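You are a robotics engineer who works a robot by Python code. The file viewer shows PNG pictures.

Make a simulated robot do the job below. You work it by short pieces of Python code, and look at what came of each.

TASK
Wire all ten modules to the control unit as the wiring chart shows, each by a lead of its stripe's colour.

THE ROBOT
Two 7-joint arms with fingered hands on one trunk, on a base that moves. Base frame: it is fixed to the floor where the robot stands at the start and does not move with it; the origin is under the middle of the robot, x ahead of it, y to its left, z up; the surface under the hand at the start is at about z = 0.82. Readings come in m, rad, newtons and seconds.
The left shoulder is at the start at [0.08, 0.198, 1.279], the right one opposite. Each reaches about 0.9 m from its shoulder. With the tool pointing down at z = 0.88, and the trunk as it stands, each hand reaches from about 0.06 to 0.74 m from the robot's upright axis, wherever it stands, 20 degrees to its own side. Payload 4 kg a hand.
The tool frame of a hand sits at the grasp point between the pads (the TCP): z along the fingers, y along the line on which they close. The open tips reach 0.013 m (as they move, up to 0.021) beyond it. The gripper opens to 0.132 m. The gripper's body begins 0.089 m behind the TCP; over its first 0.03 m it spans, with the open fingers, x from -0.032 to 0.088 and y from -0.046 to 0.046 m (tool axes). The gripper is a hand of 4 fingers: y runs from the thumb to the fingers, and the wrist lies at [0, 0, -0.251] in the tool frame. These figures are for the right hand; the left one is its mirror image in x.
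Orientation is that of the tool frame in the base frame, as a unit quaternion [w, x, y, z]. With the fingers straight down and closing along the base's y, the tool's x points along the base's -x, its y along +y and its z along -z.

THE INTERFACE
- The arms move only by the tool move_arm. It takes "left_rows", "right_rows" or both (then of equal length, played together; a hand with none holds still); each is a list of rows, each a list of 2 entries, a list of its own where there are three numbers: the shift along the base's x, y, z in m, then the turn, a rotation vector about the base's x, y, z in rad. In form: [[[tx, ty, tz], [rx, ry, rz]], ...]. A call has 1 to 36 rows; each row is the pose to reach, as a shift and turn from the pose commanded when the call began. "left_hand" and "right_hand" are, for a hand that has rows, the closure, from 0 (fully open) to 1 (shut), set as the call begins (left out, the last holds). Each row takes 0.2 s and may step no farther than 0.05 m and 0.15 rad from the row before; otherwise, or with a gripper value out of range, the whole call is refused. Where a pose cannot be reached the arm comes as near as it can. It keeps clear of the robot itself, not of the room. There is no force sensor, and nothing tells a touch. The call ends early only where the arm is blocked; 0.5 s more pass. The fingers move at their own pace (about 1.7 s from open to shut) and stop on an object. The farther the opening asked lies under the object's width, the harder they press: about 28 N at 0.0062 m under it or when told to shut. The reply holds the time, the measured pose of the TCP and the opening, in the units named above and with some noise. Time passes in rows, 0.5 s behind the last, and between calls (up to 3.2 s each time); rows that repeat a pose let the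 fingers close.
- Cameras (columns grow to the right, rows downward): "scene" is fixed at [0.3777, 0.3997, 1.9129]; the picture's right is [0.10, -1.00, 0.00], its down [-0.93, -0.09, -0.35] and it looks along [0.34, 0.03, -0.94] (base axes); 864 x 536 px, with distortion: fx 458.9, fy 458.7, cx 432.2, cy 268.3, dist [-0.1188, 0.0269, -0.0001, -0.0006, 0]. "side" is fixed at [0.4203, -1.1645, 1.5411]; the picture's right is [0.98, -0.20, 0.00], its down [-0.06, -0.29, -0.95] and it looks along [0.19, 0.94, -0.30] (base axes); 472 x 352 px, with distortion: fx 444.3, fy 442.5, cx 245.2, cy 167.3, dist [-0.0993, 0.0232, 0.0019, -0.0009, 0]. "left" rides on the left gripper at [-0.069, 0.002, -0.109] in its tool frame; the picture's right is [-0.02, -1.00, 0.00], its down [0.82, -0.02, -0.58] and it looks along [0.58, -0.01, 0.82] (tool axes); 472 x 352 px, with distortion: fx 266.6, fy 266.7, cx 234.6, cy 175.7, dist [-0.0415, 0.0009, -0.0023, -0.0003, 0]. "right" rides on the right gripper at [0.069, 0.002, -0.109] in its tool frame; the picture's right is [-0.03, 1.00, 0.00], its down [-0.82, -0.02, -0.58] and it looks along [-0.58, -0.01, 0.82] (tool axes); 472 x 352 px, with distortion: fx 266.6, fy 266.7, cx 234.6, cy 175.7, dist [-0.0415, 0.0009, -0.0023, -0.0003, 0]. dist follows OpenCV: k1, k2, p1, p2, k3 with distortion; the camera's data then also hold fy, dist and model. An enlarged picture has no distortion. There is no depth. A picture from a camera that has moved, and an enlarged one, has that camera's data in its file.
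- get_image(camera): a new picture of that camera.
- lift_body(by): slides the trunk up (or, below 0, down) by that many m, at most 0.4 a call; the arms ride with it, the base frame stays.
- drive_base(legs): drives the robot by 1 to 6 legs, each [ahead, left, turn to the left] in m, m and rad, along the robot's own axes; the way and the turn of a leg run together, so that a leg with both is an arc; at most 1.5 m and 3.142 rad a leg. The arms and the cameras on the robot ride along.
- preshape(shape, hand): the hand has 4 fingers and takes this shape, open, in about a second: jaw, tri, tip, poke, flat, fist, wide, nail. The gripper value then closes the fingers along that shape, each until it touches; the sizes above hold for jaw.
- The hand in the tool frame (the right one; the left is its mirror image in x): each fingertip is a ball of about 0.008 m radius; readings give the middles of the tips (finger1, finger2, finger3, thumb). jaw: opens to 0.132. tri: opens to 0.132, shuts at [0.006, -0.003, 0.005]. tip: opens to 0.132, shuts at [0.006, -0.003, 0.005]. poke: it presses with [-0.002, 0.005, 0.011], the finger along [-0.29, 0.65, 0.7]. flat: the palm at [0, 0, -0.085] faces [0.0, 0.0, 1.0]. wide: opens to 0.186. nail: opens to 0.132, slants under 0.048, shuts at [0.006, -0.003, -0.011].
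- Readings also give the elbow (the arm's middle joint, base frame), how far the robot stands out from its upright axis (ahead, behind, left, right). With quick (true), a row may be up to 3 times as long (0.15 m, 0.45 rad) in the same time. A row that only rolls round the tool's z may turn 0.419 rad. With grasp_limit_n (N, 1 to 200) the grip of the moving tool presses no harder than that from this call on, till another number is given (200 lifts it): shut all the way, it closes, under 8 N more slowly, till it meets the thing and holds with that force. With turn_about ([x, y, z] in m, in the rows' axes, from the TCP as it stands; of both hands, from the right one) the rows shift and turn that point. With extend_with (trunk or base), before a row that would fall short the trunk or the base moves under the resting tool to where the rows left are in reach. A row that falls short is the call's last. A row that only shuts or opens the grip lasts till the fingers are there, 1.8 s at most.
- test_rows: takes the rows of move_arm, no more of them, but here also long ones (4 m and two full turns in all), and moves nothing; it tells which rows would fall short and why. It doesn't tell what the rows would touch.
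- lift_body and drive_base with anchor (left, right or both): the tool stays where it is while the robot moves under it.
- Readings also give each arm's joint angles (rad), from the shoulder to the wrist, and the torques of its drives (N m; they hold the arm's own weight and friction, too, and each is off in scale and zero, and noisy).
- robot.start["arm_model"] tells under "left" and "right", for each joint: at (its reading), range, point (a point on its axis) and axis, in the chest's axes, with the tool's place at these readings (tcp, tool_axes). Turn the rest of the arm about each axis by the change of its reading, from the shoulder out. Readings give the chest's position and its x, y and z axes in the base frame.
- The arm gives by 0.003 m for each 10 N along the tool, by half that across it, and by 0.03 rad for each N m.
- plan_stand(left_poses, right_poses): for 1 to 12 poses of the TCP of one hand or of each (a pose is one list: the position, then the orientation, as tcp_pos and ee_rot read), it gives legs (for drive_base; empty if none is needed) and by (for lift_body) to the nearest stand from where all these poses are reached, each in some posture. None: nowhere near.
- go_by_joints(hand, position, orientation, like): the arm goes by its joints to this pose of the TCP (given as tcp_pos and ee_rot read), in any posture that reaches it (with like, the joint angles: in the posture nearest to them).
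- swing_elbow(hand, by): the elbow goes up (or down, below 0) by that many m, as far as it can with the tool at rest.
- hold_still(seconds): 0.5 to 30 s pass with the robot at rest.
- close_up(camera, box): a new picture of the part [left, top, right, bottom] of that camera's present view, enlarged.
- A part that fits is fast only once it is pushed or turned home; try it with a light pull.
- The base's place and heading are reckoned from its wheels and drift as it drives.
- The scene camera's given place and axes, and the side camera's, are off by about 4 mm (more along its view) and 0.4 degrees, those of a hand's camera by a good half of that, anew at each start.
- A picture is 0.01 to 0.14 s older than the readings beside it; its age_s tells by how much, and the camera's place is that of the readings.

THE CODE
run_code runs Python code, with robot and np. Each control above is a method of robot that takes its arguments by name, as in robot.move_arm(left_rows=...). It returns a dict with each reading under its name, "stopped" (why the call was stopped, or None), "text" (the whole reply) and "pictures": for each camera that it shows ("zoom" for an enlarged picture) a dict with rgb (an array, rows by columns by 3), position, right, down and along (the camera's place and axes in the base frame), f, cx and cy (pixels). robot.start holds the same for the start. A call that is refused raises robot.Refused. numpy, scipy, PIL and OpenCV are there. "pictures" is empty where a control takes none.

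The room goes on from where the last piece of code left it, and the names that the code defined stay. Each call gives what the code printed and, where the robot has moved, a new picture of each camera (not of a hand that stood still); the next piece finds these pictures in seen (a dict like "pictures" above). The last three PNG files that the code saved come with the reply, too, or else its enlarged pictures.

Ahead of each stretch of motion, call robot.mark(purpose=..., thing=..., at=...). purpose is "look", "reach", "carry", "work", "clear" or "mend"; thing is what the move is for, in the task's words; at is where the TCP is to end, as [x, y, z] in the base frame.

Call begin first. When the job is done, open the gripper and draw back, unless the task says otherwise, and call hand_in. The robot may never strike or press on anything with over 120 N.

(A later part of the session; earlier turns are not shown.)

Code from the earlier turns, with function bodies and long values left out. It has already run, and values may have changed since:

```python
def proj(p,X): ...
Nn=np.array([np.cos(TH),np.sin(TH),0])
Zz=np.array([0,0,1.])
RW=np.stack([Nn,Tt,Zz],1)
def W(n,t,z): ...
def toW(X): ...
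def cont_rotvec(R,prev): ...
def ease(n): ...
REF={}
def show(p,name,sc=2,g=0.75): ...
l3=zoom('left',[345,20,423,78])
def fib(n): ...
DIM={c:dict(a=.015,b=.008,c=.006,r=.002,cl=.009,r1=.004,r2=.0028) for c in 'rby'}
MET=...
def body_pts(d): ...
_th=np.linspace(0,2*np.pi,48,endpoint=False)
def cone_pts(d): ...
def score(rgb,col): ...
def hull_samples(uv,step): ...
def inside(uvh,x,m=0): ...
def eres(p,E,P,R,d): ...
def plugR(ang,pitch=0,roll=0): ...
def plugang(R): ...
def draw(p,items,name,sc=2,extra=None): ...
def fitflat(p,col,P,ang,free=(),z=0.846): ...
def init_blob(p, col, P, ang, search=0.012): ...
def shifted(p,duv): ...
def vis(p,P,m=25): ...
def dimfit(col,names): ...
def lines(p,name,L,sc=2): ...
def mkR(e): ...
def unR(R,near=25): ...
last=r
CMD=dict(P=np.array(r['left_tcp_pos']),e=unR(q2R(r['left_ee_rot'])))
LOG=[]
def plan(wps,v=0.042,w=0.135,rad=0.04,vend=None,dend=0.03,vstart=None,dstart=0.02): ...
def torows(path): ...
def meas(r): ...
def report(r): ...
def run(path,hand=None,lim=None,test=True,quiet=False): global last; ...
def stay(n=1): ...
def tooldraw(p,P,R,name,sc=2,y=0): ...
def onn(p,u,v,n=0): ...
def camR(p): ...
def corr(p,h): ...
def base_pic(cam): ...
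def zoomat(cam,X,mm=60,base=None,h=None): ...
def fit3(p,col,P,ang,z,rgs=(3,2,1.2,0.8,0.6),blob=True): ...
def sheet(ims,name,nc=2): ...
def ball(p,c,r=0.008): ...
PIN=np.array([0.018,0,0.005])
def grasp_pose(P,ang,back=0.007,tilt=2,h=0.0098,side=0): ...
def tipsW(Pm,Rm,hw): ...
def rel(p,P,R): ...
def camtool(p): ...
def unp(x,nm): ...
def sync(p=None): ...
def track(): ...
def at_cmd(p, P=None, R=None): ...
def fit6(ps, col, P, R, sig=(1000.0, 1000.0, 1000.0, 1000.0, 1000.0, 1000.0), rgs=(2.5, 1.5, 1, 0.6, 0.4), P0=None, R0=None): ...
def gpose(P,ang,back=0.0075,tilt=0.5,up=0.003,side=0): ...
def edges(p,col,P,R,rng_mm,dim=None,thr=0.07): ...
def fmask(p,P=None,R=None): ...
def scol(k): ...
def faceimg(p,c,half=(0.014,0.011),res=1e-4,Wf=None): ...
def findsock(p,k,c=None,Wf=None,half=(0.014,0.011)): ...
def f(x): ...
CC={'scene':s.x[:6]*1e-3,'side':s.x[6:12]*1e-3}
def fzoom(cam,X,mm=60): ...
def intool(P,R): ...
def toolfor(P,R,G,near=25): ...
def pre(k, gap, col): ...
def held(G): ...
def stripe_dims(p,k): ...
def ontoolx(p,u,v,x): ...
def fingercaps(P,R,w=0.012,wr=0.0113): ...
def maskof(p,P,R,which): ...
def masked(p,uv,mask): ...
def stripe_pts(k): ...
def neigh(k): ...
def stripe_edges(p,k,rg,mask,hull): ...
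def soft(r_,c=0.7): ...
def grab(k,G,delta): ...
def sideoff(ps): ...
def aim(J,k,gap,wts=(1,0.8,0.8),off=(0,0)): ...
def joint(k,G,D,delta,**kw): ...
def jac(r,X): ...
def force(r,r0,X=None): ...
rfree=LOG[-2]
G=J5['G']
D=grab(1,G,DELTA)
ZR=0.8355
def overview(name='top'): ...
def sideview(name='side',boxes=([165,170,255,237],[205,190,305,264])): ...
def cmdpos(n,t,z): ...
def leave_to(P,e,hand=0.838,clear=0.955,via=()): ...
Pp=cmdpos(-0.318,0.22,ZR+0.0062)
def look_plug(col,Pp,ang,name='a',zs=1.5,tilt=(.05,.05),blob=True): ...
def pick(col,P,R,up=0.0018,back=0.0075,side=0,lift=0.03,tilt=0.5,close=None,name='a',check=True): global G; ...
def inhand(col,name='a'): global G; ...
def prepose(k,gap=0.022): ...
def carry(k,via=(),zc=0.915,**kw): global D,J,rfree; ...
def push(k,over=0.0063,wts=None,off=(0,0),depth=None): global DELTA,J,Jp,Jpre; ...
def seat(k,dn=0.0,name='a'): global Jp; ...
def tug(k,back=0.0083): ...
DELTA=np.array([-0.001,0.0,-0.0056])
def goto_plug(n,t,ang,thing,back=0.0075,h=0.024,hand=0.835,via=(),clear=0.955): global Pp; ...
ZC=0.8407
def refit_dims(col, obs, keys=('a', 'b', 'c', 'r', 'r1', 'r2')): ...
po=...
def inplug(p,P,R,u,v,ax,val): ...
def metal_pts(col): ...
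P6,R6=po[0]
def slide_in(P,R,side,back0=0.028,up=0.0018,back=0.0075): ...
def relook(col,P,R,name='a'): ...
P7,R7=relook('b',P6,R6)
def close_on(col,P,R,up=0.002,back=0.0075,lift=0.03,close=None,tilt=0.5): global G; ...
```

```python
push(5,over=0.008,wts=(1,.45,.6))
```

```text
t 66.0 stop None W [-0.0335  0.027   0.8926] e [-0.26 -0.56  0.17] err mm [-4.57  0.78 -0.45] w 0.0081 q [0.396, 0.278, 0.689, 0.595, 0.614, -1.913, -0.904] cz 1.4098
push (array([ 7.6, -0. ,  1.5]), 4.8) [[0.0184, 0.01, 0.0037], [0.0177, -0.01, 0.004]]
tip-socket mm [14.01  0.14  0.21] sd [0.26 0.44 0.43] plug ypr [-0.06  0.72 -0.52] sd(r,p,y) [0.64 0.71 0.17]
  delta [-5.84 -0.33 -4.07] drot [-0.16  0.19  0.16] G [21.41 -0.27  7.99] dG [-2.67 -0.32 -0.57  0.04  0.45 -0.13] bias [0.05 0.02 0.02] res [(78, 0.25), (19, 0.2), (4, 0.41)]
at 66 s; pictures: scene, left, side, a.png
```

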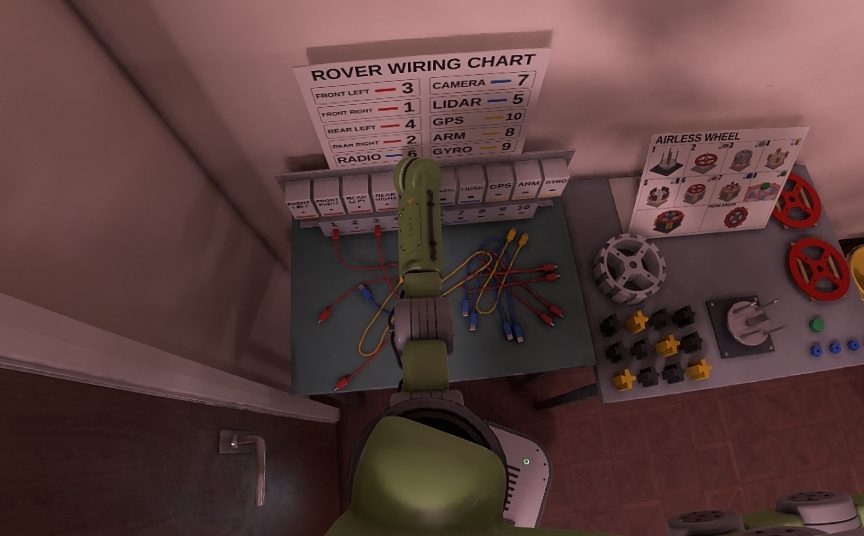

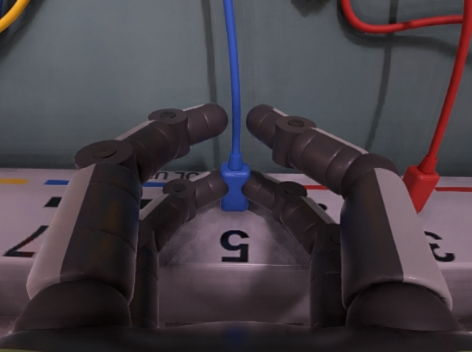

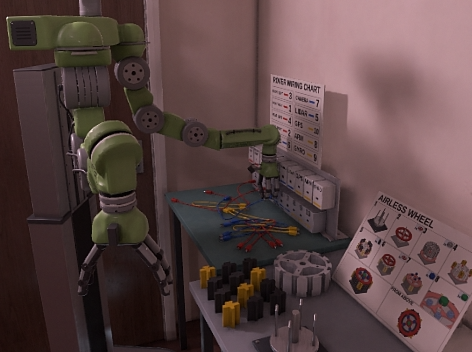

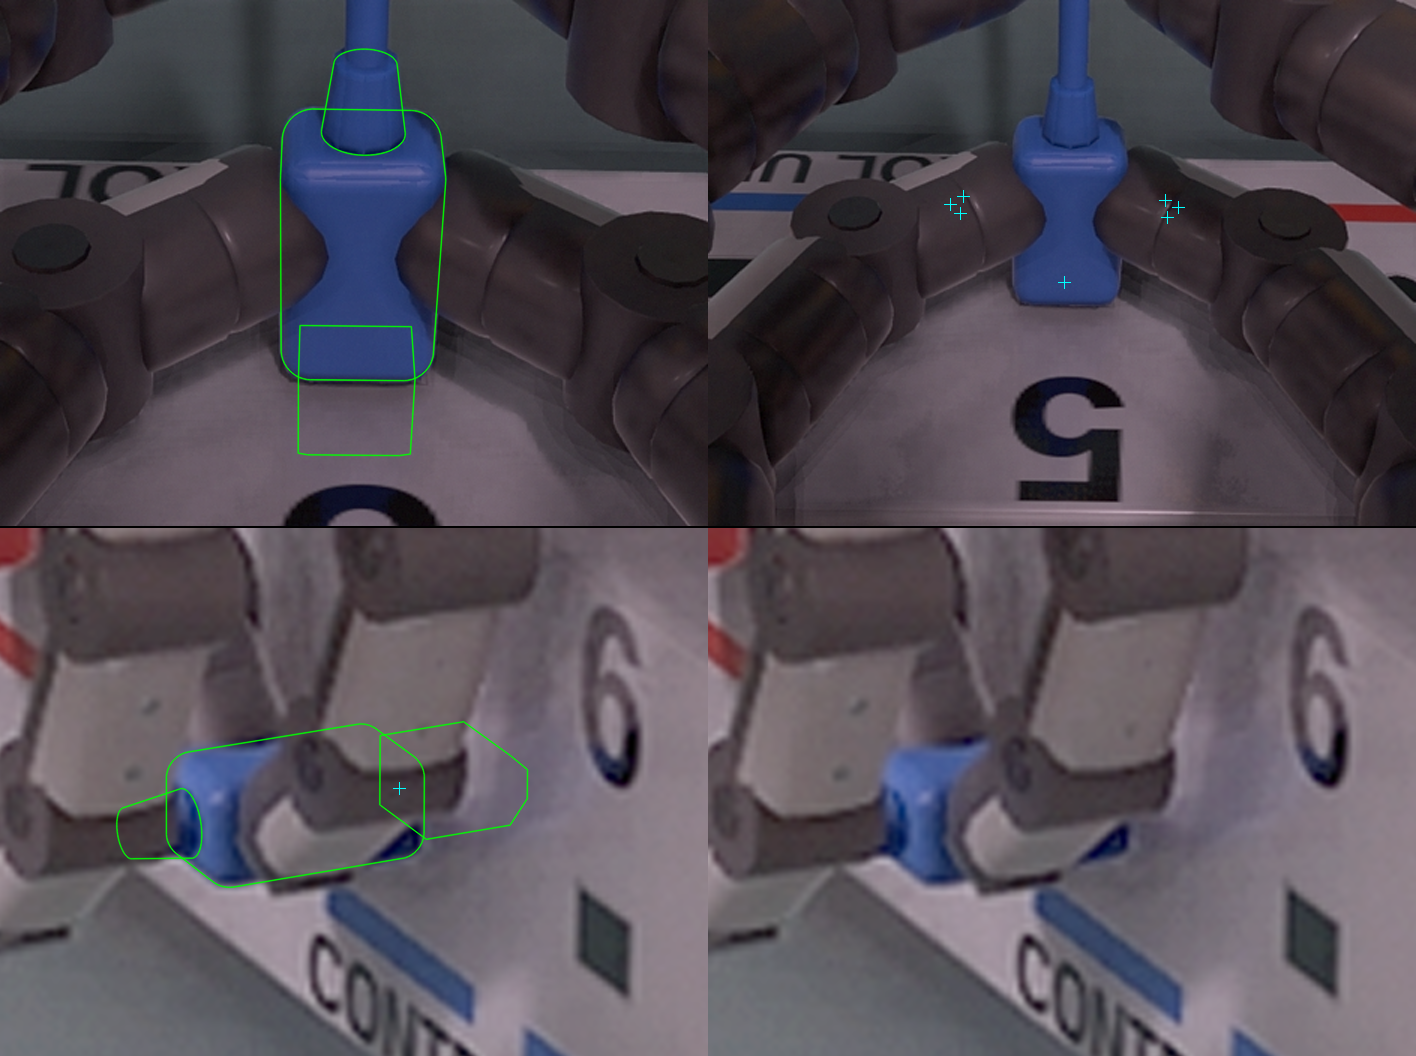

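```python
def tug(k,extra=0.0026):
    global Jpre
    back=DELTA[0]-Jp['delta'][0]+extra;Jpre=dict(Jpre,G=Jp['G']);t0=Jp['tip'][0]
    robot.mark(purpose='work',thing='light pull on the plug',at=(CMD['P']-back*Nn).tolist())
    r=run(plan([(CMD['P']-back*Nn,CMD['e']+[0,-0.4,0])],v=0.004),quiet=True);print('pull',round(back*1e3,1),force(r,rfree));seat(k,0.002,None);print('moved out by',round(t0-Jp['tip'][0],2))
tug(5);TP=overview();sideview()
```

```text
pull 6.2 (array([-1.6,  0.2,  1.6]), 4.6)
tip-socket mm [14.02  0.14  0.15] sd [0.25 0.45 0.41] plug ypr [-0.03 -0.11 -0.54] sd(r,p,y) [0.64 0.67 0.17]
  delta [-0.21 -0.16 -3.57] drot [-0.09  0.01  0.13] G [22.08 -0.08  8.07] dG [ 0.37  0.18  0.08 -0.09  0.61  0.07] bias [-0.27 -0.01 -0.08] res [(77, 0.23), (20, 0.14), (4, 0.41)]
moved out by -0.02
at 67 s; pictures: scene, side, top.png, side.png
```

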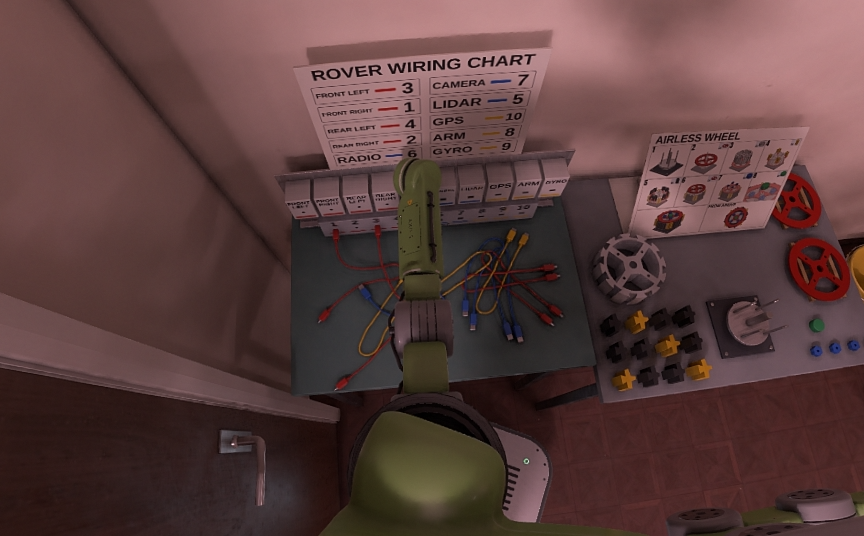

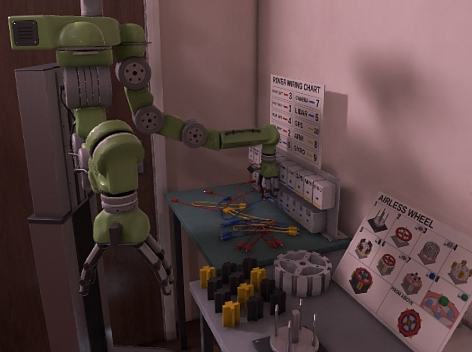

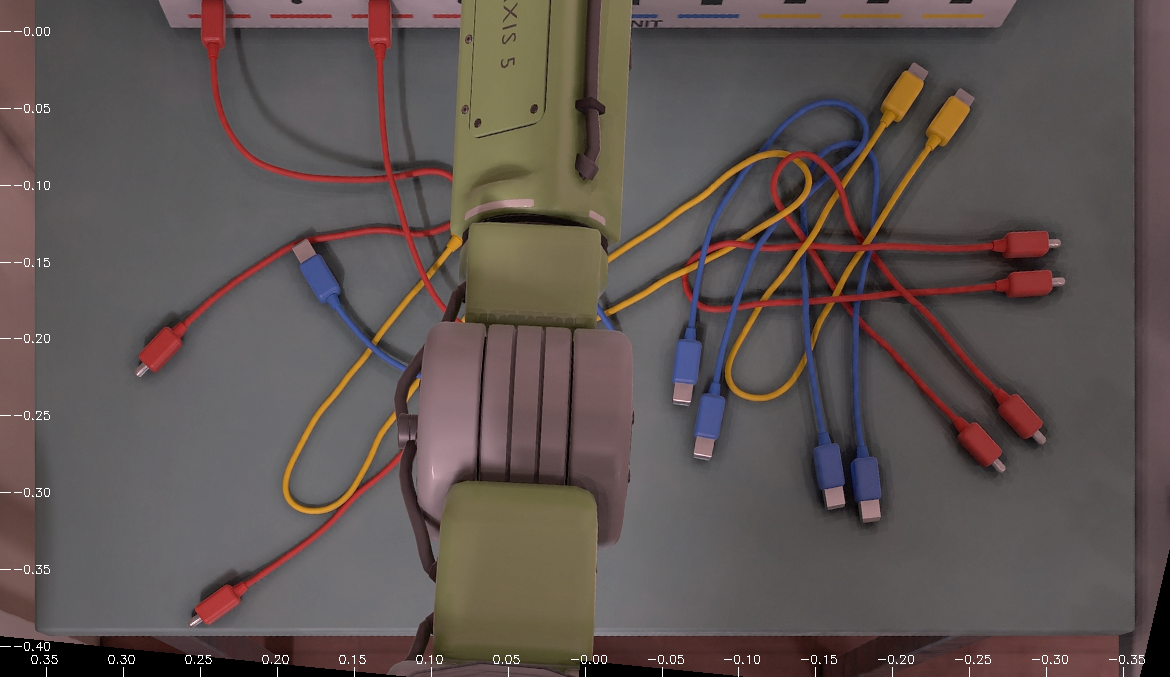

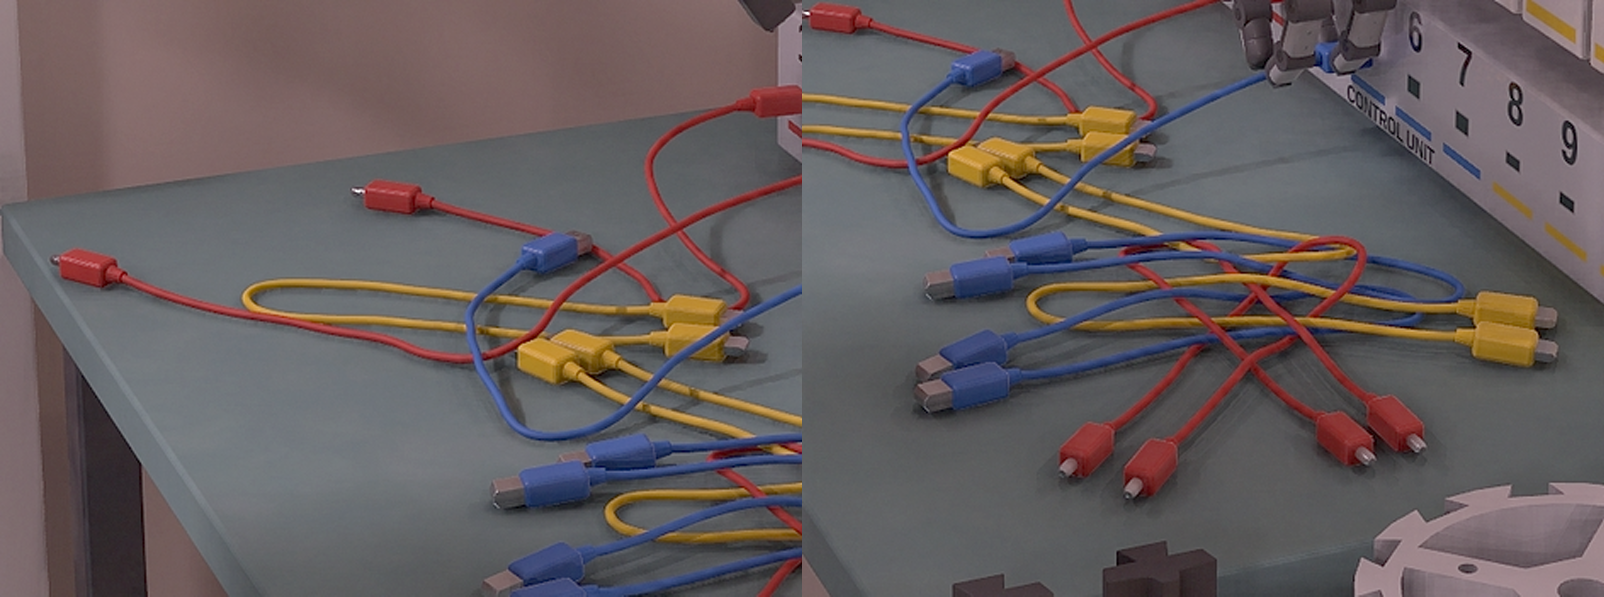

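```python
DELTA=np.array([-0.0012,0.0,-0.0052])
r=goto_plug(-0.043,-0.207,-31,'yellow lead by the rack, first plug',hand=0.835,via=[(W(-0.10,-0.14,0.95),[-25,.5,0])])
DIM['y'].update(a=0.0139,b=0.0081,c=0.0063,r=0.003,r1=0.0041,r2=0.003)
P6,R6=look_plug('y',Pp,-31)
```

```text
15 rows
t 70.8 stop None W [-0.0634 -0.1931  0.8767] e [-30.63   0.45   0.08] err mm [ 0.27  0.72 -0.84] w 0.0222 q [-0.03, 0.457, 0.48, 0.553, 0.557, -1.785, -1.073] cz 1.4112
plug [-0.0422 -0.2045  0.8461] [-34.33  -0.    -0.  ] {'med': 0.43, 'n': 139, 'sd': [0.16, 0.09, 0.25, 0.05, 0.05, 0.13]}
at 71 s; pictures: scene, left, side, a.png
```

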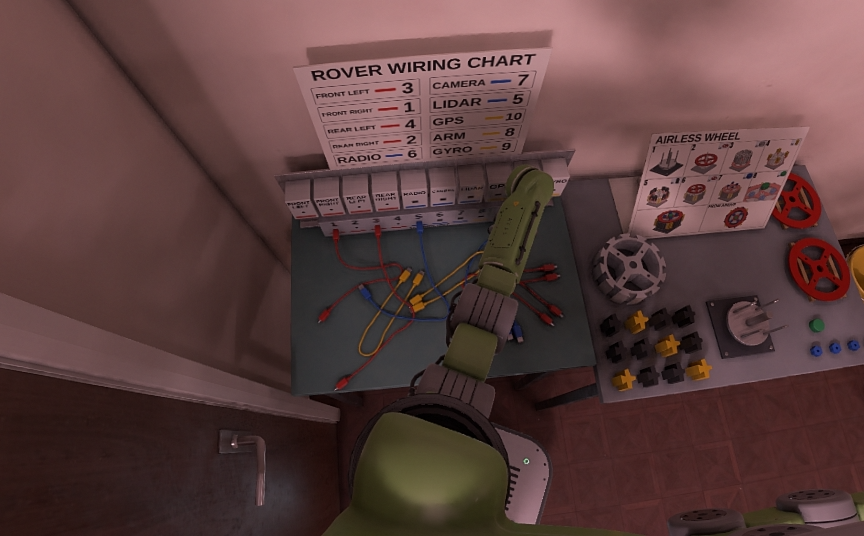

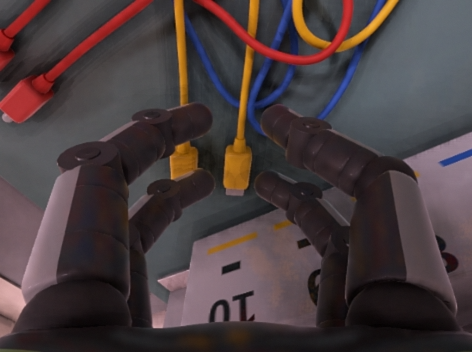

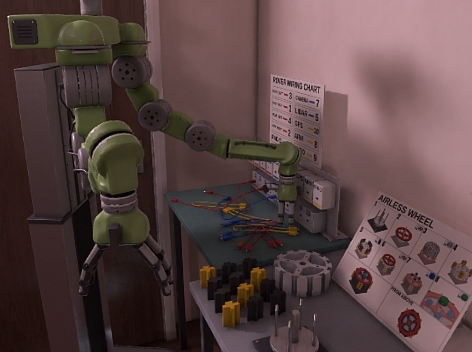

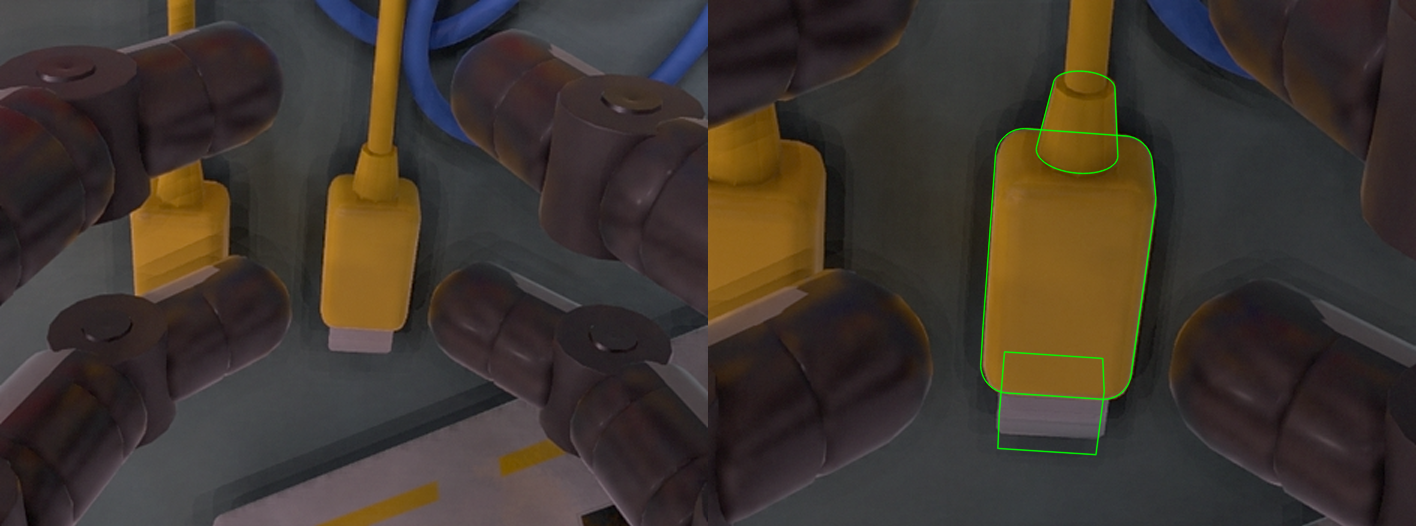

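```python
b=at_cmd(base_pic('left'));pb=at_cmd(zoomat('left',P6,55,b))
P8,R8,inf=fit6([pb],'y',P6,R6,sig=(1e3,1e3,1.5,5,5,1e3));print(toW(P8),plugang(R8),inf)
DIM['y'],po=refit_dims('y',[(pb,P6,-33,True),(l3,W(-.2013,.0415,.846),135.5,False),(l3,W(-.2294,.0352,.846),130.4,False)]);print(DIM['y'])
for h in (0.002,0.0025,0.003):
    print(h,[inplug(l3,*po[2],u/2,v/2,2,h) for u,v in ((329,603),(404,648),(370,548),(443,595))],[inplug(l3,*po[2],u/2,v/2,2,h-.001) for u,v in ((320,617),(386,657))],[inplug(pb,*po[0],(u-708)/1.5,v/1.5,2,h) for u,v in ((998,433),(1104,437))])
def landing(P,R,side=0,back=0.0075,w=None):
    Pg,eg=gpose(P,plugang(R)[0],back=back,side=side,up=0.0018);return tipsW(Pg,mkR(eg),w or last['left_width']/2+0.008)
def circ(c0,r_=0.008,z=None): return np.c_[c0[0]+r_*np.cos(_th),c0[1]+r_*np.sin(_th),np.full(48,ZC+0.003 if z is None else z)]
pw=at_cmd(zoomat('left',P6-0.025*R6[:,0],110,b));i1=draw(pw,[('y',*po[0])],None,1.5,[circ(t) for t in landing(*po[0])])
i2=draw(l3,[('y',*po[1]),('y',*po[2])],None,1.5)
q=fzoom('side',P6);i3=draw(q,[],None,4)[440:968,490:1198]
p0=corr(REF['plugs'][2],CC['scene']);u=proj(p0,P6)[0];i4=draw(p0,[],None,3,[circ(t+RW@DELTA,z=ZR+.003) for t in landing(*po[0])]);x0=int(u[0]*3-400);i4=i4[:528,x0:x0+708]
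sheet([i1,i2,i3,i4],'a')
```

```text
[-0.042  -0.2046  0.8458] [-34.3522   0.5889  -0.4631] {'med': 0.41, 'n': 140, 'sd': [0.33, 0.18, 0.59, 0.65, 1.29, 0.17]}
[13.81  8.06  6.38  3.16  4.15  3.04] [[ -42.8 -204.2  847.1  -34.3]
 [-199.7   43.8  851.3  135.2]
 [-229.3   35.6  846.6  130.1]] 0.1959844532723034
{'a': np.float64(0.013813688948631836), 'b': np.float64(0.00806267951910096), 'c': np.float64(0.006380721771549057), 'r': np.float64(0.003157094474460696), 'cl': 0.0075, 'r1': np.float64(0.004154600858458671), 'r2': np.float64(0.0030394927607281116)}
0.002 [array([20.7, -5.6,  2. ]), array([20.8,  6.1,  2. ]), array([13.8, -5.6,  2. ]), array([14.1,  6. ,  2. ])] [array([22.4, -4.9,  1. ]), array([22.5,  5.5,  1. ])] [array([21.5, -5.5,  2. ]), array([21.1,  6.3,  2. ])]
0.0025 [array([20.7, -5.9,  2.5]), array([20.8,  5.8,  2.5]), array([13.9, -5.9,  2.5]), array([14.2,  5.7,  2.5])] [array([22.4, -5.2,  1.5]), array([22.5,  5.2,  1.5])] [array([21. , -5.5,  2.5]), array([20.6,  6.2,  2.5])]
0.003 [array([20.7, -6.2,  3. ]), array([20.8,  5.6,  3. ]), array([13.9, -6.2,  3. ]), array([14.2,  5.4,  3. ])] [array([22.4, -5.4,  2. ]), array([22.5,  4.9,  2. ])] [array([20.6, -5.5,  3. ]), array([20.2,  6.2,  3. ])]
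at 71 s; pictures: a.png
```

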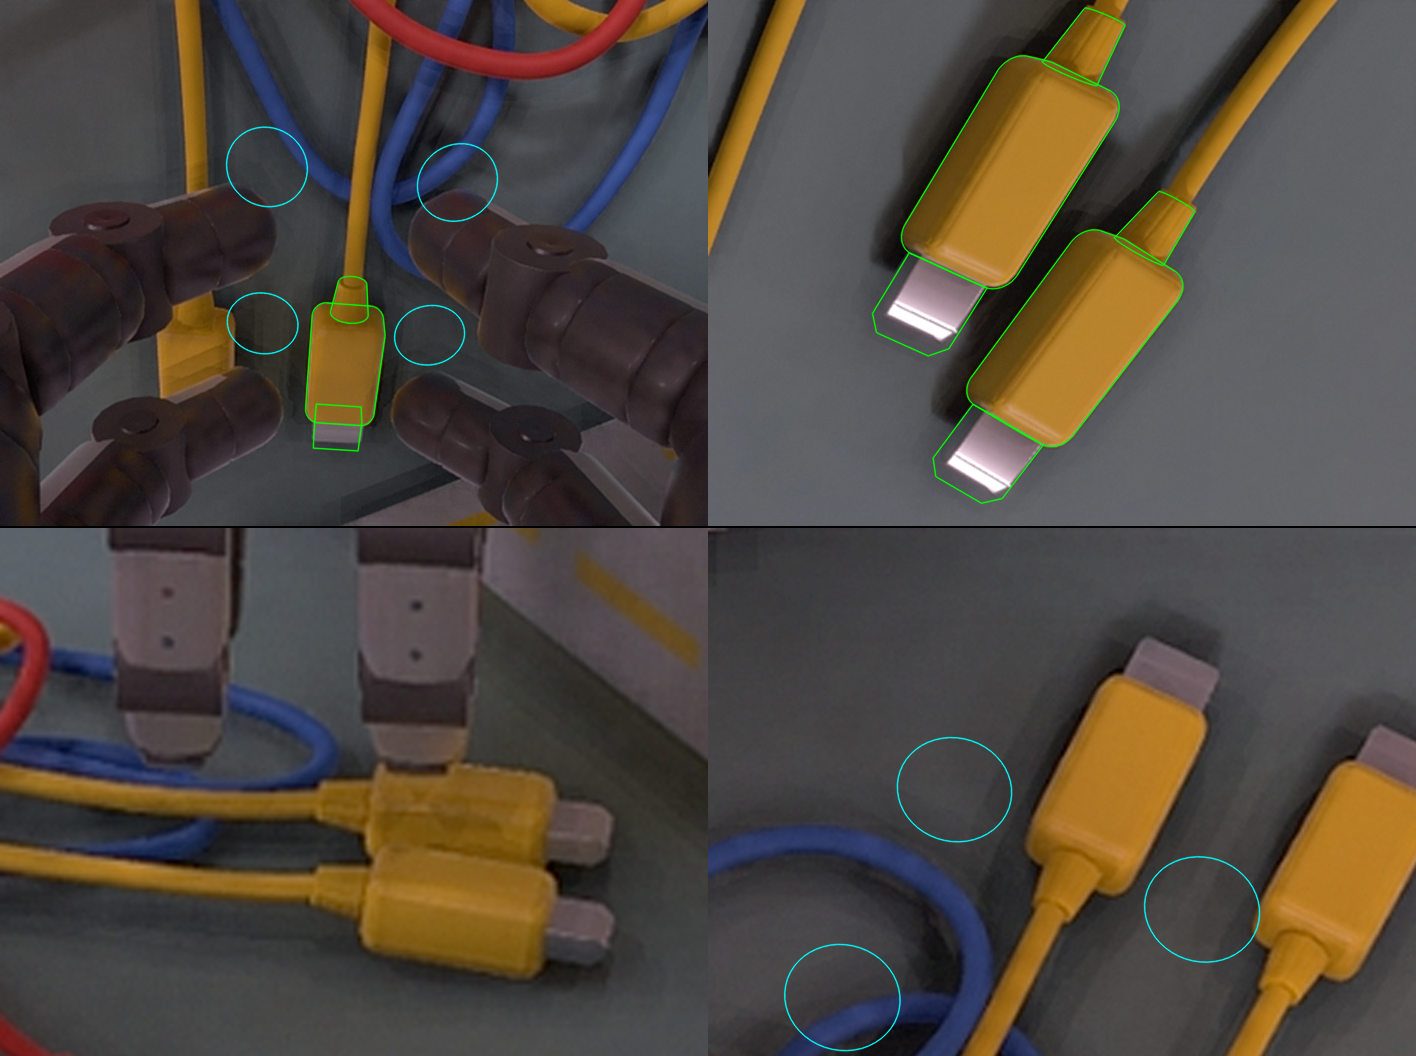

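```python
MET['y'].update(l=0.0087,w=0.0059,h=0.0024,ch=0.0018,cv=0.0012)
P6,R6=po[0]
ang=plugang(R6)[0];g=lambda bk,s_,u=0:gpose(P6,ang,back=bk,side=s_,up=0.0012+u);r0=last
r=run(plan([g(0.002,0.0015,0.014),g(0.002,0.0015,0.0005),g(0.0078,0.001,0)],v=0.007,vend=0.004,dend=0.012,rad=0.002),quiet=True);print('down',force(r,r0,CMD['P']),r['left_width'])
P7,R7=relook('y',P6,R6)
```

```text
down (array([-0.7,  0.3, -5.2]), 2.5) 0.0231
pinch in plug [-6.27  0.06  2.92] [-0.0434 -0.2024  0.8453] [-32.4  -0.7   0.1] {'med': 0.31, 'n': 132, 'sd': [0.19, 0.13, 0.29, 0.27, 0.59, 0.14]}
at 73 s; pictures: scene, left, side, a.png
```

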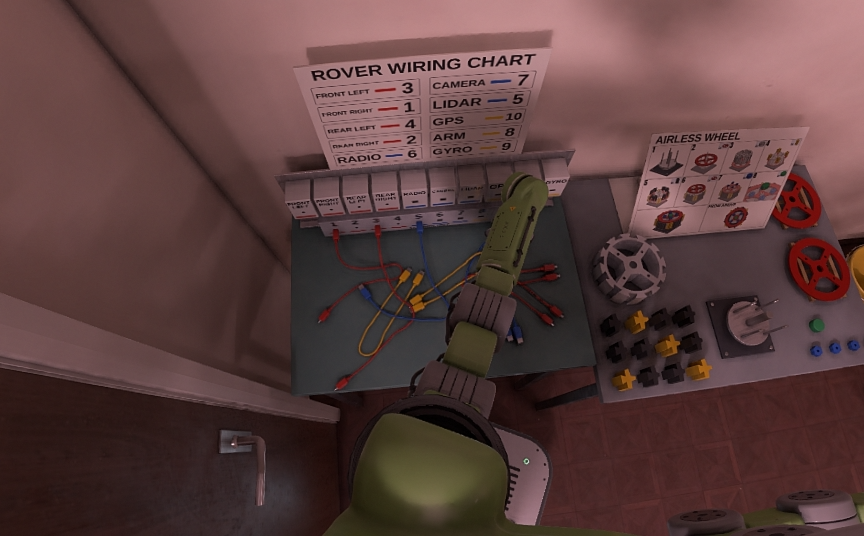

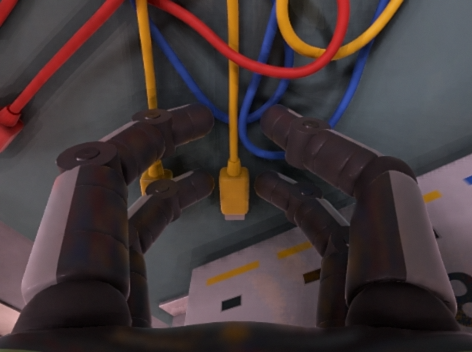

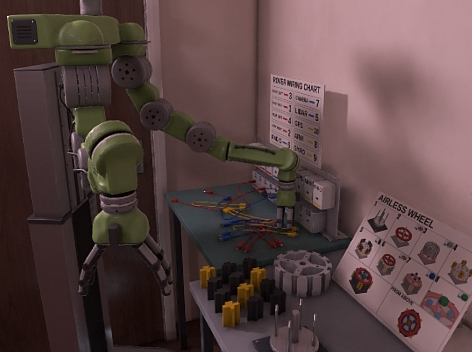

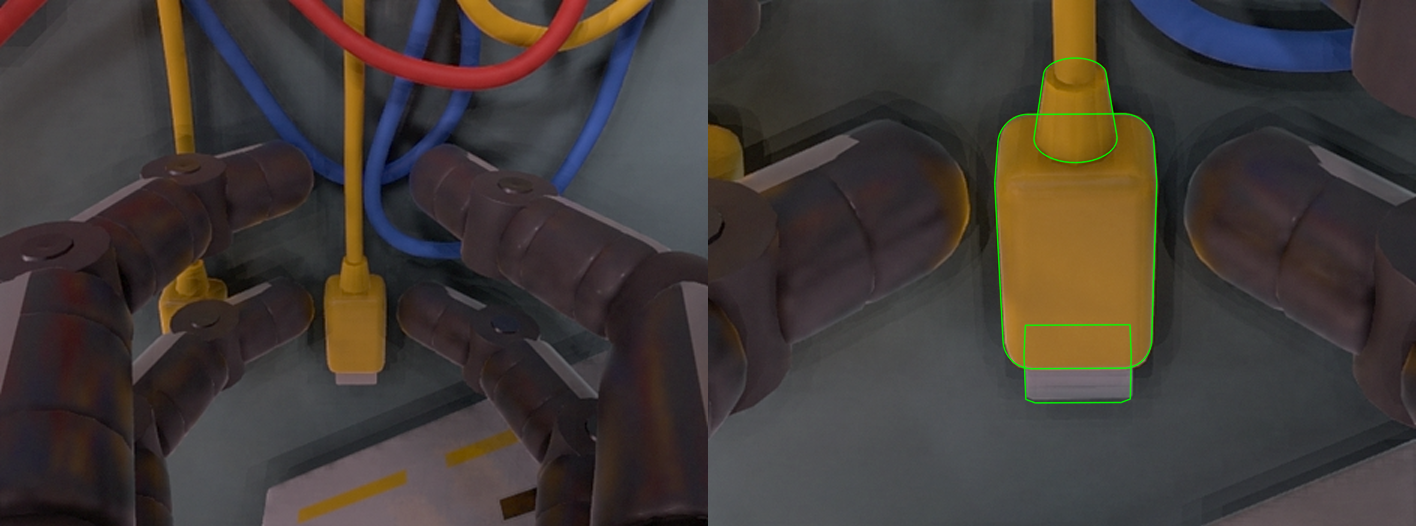

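```python
close_on('y',P7,R7,up=0.0035,back=0.0072,lift=0.022);inhand('y')
```

```text
t 74.6 stop None W [-0.0656 -0.189   0.8746] e [-32.74   0.65   0.24] err mm [-0.81 -0.18 -1.02] w 0.0094 q [-0.023, 0.435, 0.489, 0.569, 0.553, -1.782, -1.115] cz 1.4111
G [25.59  0.61  9.27] ypr [ 1.62 -3.38 -0.38] {'med': 0.12, 'n': 72, 'sd': [0.36, 0.22, 0.55, 0.8, 0.93, 0.16]} [[-0.0178, 0.0085, 0.0031], [0.0181, 0.0145, 0.005], [0.0181, -0.0133, 0.0045], [-0.0192, -0.0065, 0.0034]]
at 75 s; pictures: scene, left, side, a.png
```

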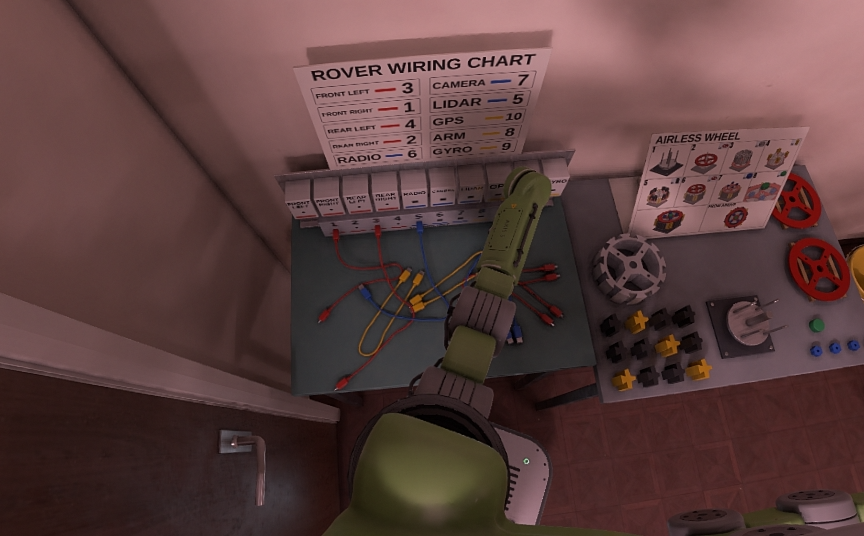

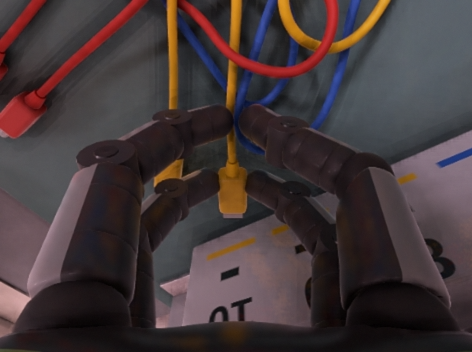

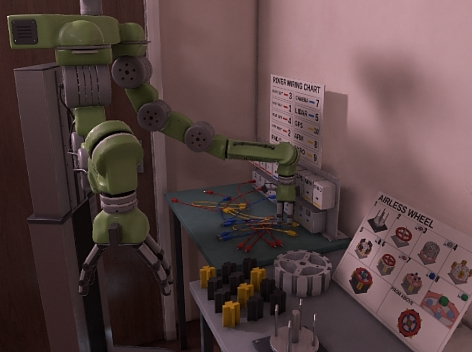

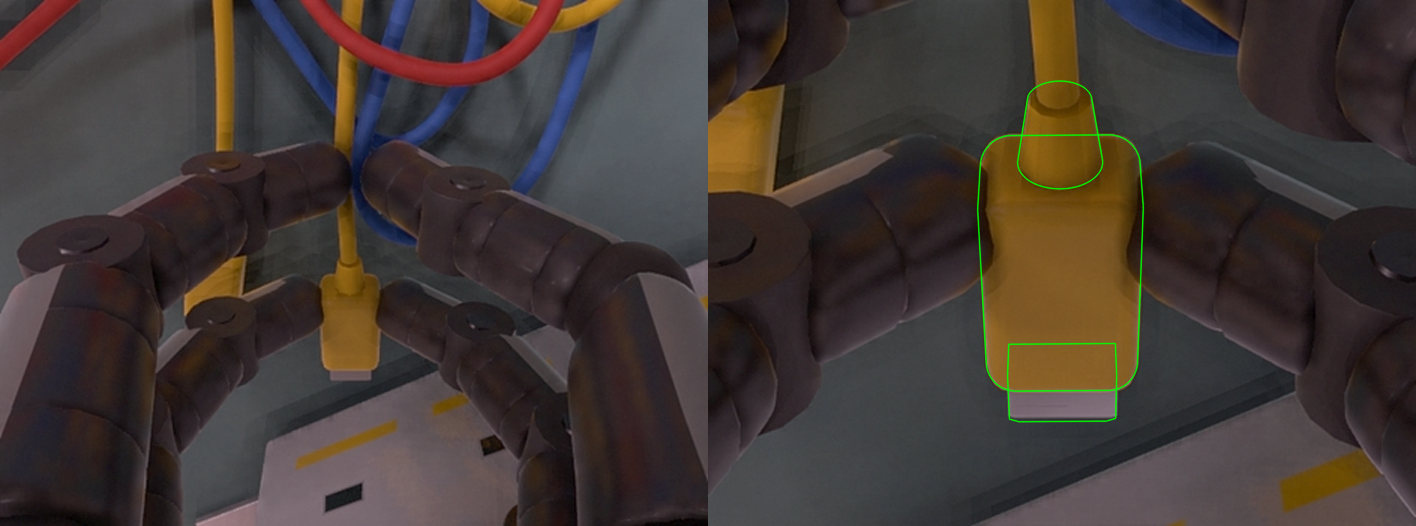

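```python
q=fzoom('side',CMD['P']-0.01*Zz);show(q,'a',3,0.65)
print([ (l['time'],l['left_width'],l['left_fingertips'][0],l['left_fingertips'][3]) for l in LOG[-14:]])
```

```text
[(43.2, 0.0068, [-0.0182, 0.0122, 0.0052], [-0.0181, -0.012, 0.0055]), (47.3, 0.0067, [-0.0182, 0.0122, 0.0052], [-0.0181, -0.012, 0.0055]), (49.8, 0.0064, [-0.0182, 0.0122, 0.0052], [-0.0181, -0.012, 0.0055]), (50.7, 0.0065, [-0.0182, 0.0122, 0.0052], [-0.0181, -0.012, 0.0055]), (52.0, 0.0065, [-0.0182, 0.0122, 0.0052], [-0.0181, -0.012, 0.0055]), (55.5, 0.0217, [-0.0172, 0.0192, 0.0048], [-0.0175, -0.0191, 0.0053]), (58.2, 0.022, [-0.0172, 0.0192, 0.0048], [-0.0185, -0.0193, 0.0049]), (59.8, 0.0099, [-0.0185, 0.0032, 0.0007], [-0.0188, -0.0054, 0.0032]), (62.4, 0.0086, [-0.0173, 0.0124, 0.0049], [-0.0193, -0.0125, 0.0047]), (66.0, 0.0081, [-0.0173, 0.0124, 0.0049], [-0.0193, -0.0125, 0.0047]), (66.9, 0.0077, [-0.0173, 0.0124, 0.0049], [-0.0193, -0.0125, 0.0047]), (70.8, 0.0222, [-0.0171, 0.0191, 0.0047], [-0.0191, -0.0189, 0.0055]), (73.1, 0.0231, [-0.0185, 0.0179, 0.0049], [-0.0185, -0.0178, 0.005]), (74.6, 0.0094, [-0.0178, 0.0085, 0.0031], [-0.0192, -0.0065, 0.0034])]
at 75 s; pictures: a.png
```

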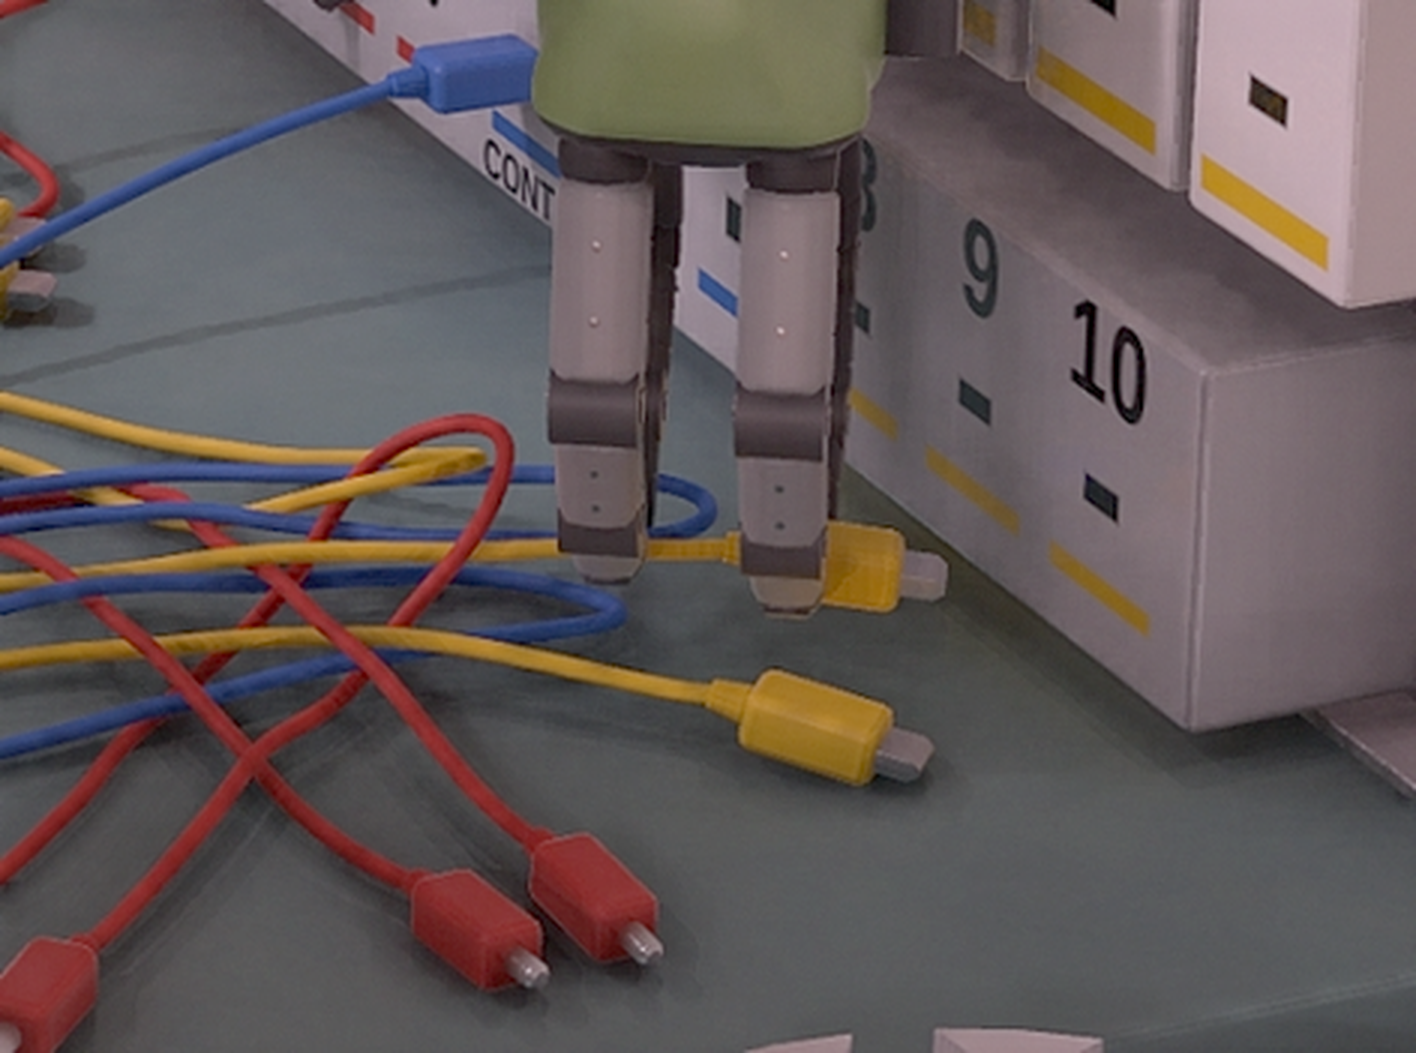

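```python
def carry(k,via=(),zc=0.915,backoff=0.05,gap=0.022,**kw):
    global D,J,rfree
    Pe,ee=prepose(k,gap);ee[1]=np.clip(ee[1],-1,10);ee[2]=np.clip(ee[2],-6,6);c=toW(Pe)
    robot.mark(purpose='carry',thing={'r':'red','b':'blue','y':'yellow'}[scol(k)]+' plug to '+('port %d'%k if isinstance(k,int) else 'module '+k),at=Pe.tolist())
    path=plan(list(via)+([(W(c[0]-backoff,c[1],max(zc,c[2]+0.005)),ee)] if backoff else [])+[(Pe,ee)],**{**dict(vend=0.012,rad=0.06),**kw});print(len(path),'rows')
    rfree=run(path);D=grab(k,G,DELTA);J=joint(k,G,D,DELTA,gsig=(2,1,2,3,5,4))
carry(9,backoff=0,v=0.012,w=0.09)
```

```text
9 rows
t 77.6 stop None W [-0.0706 -0.18    0.893 ] e [-1.78  3.96  0.59] err mm [-1.15  0.75 -0.73] w 0.0095 q [-0.031, 0.276, 0.67, 0.623, 0.536, -1.822, -0.546] cz 1.4111
tip-socket mm [-21.77  -1.28   4.72] sd [0.34 0.16 0.4 ] plug ypr [-1.82  7.69 -0.69] sd(r,p,y) [1.09 0.75 0.25]
  delta [-0.06 -0.94 -5.2 ] drot [-0.06 -0.27 -0.05] G [24.97  0.21  7.65] dG [-0.62 -0.39 -1.63 -0.75 -7.41 -1.82] bias [-0.58  0.36 -0.2 ] res [(76, 0.65), (16, 0.34), (23, 0.26), (2, 0.11)]
at 78 s; pictures: scene, left, side, a.png
```

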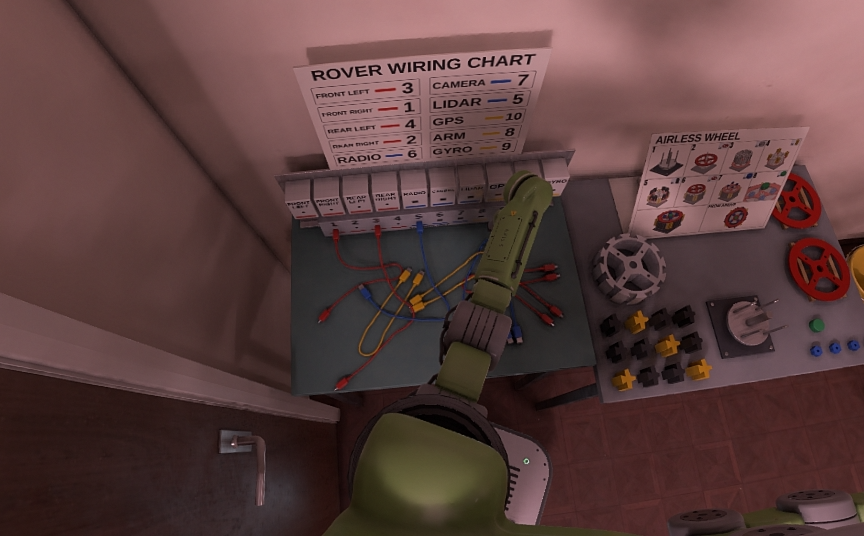

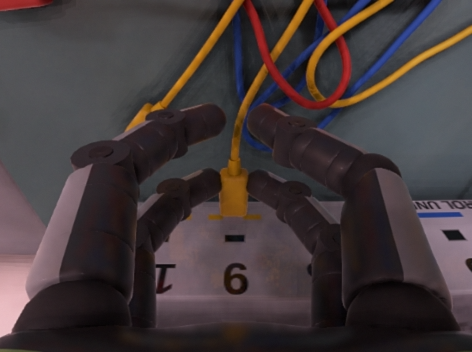

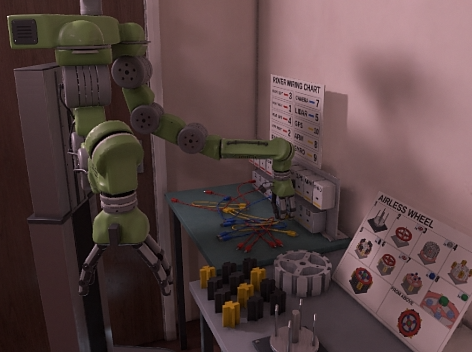

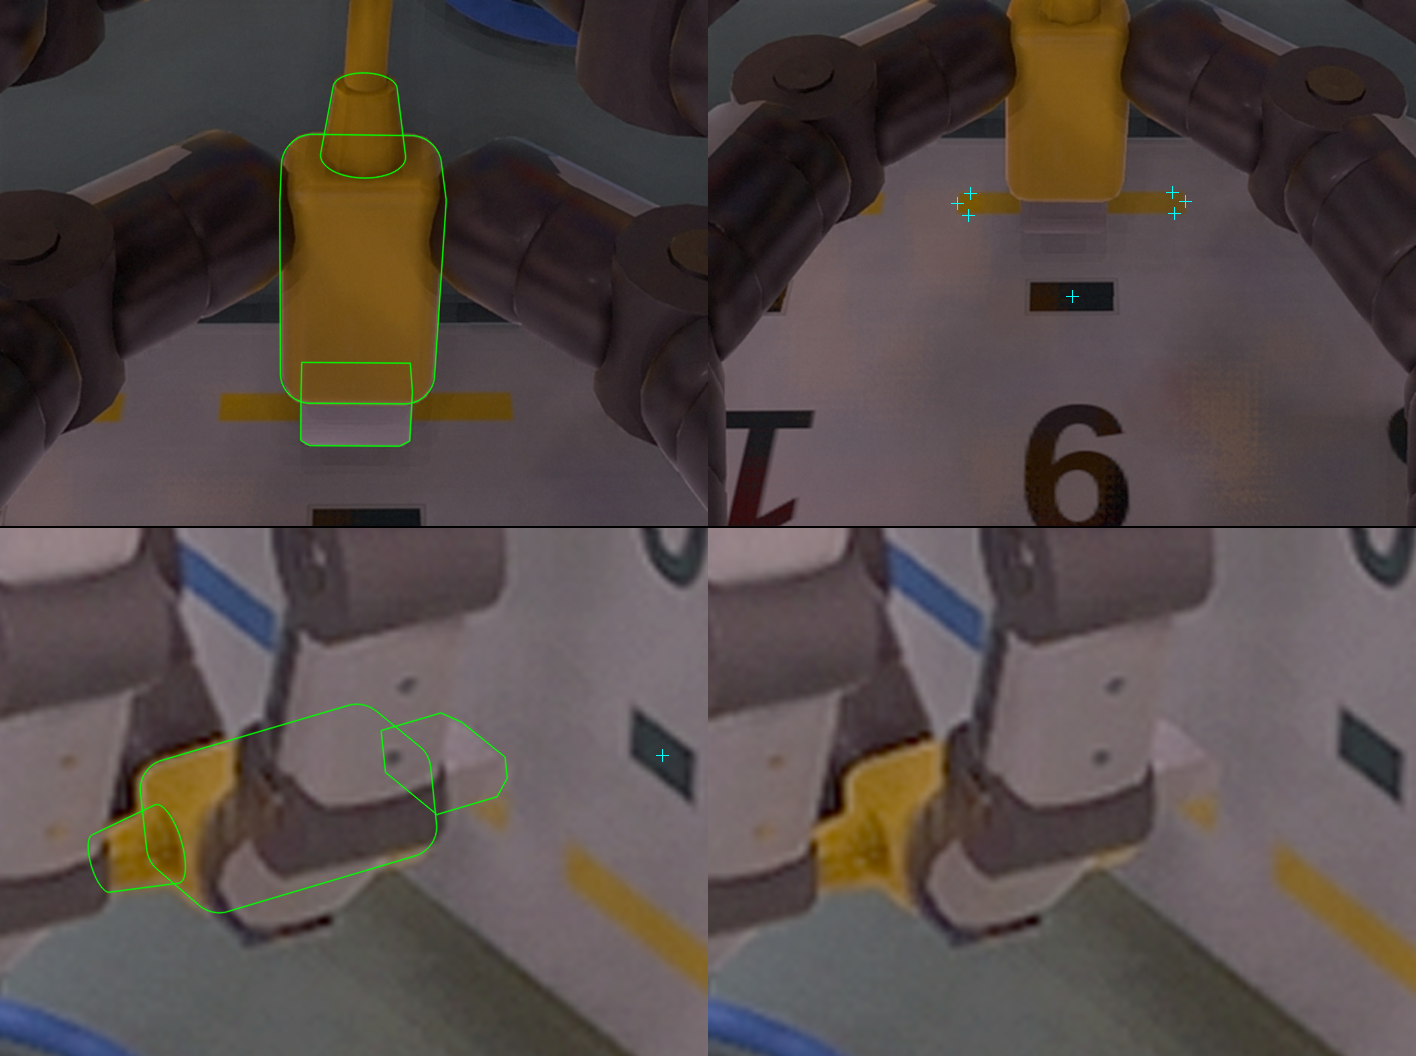

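```python
def approach(k,gap=0.005,wts=(1,.85,.6)):
    global J,D,DELTA,G,rfree
    Pe,ee=aim(J,k,gap,wts);rfree=run(plan([(Pe-0.004*Nn,ee),(Pe,ee)],v=0.008,w=0.05,rad=0.004));G=J['G'];DELTA=J['delta'].copy()
    D=grab(k,G,DELTA);J=joint(k,G,D,DELTA,gsig=(1,.5,1,2,3,2),dsig=(.5,.4,.5),sock=gap>0.0045)
approach(9,0.008)
```

```text
t 80.3 stop None W [-0.0553 -0.1798  0.8947] e [-0.02 -2.32  1.03] err mm [-0.18  1.26  0.27] w 0.0095 q [0.002, 0.524, 0.517, 0.435, 0.583, -1.834, -0.543] cz 1.4111
tip-socket mm [-8.2  -0.03  3.56] sd [0.31 0.13 0.57] plug ypr [-0.91  6.65  1.04] sd(r,p,y) [0.96 1.04 0.21]
  delta [-0.08 -0.54 -4.59] drot [ 0.17 -0.24  0.15] G [24.91  0.4   6.84] dG [-0.06  0.19 -0.81  1.01 -5.53 -1.06] bias [-0.84  0.17 -0.16] res [(80, 0.36), (12, 0.56), (15, 0.3), (2, 0.04)]
at 81 s; pictures: scene, left, side, a.png
```

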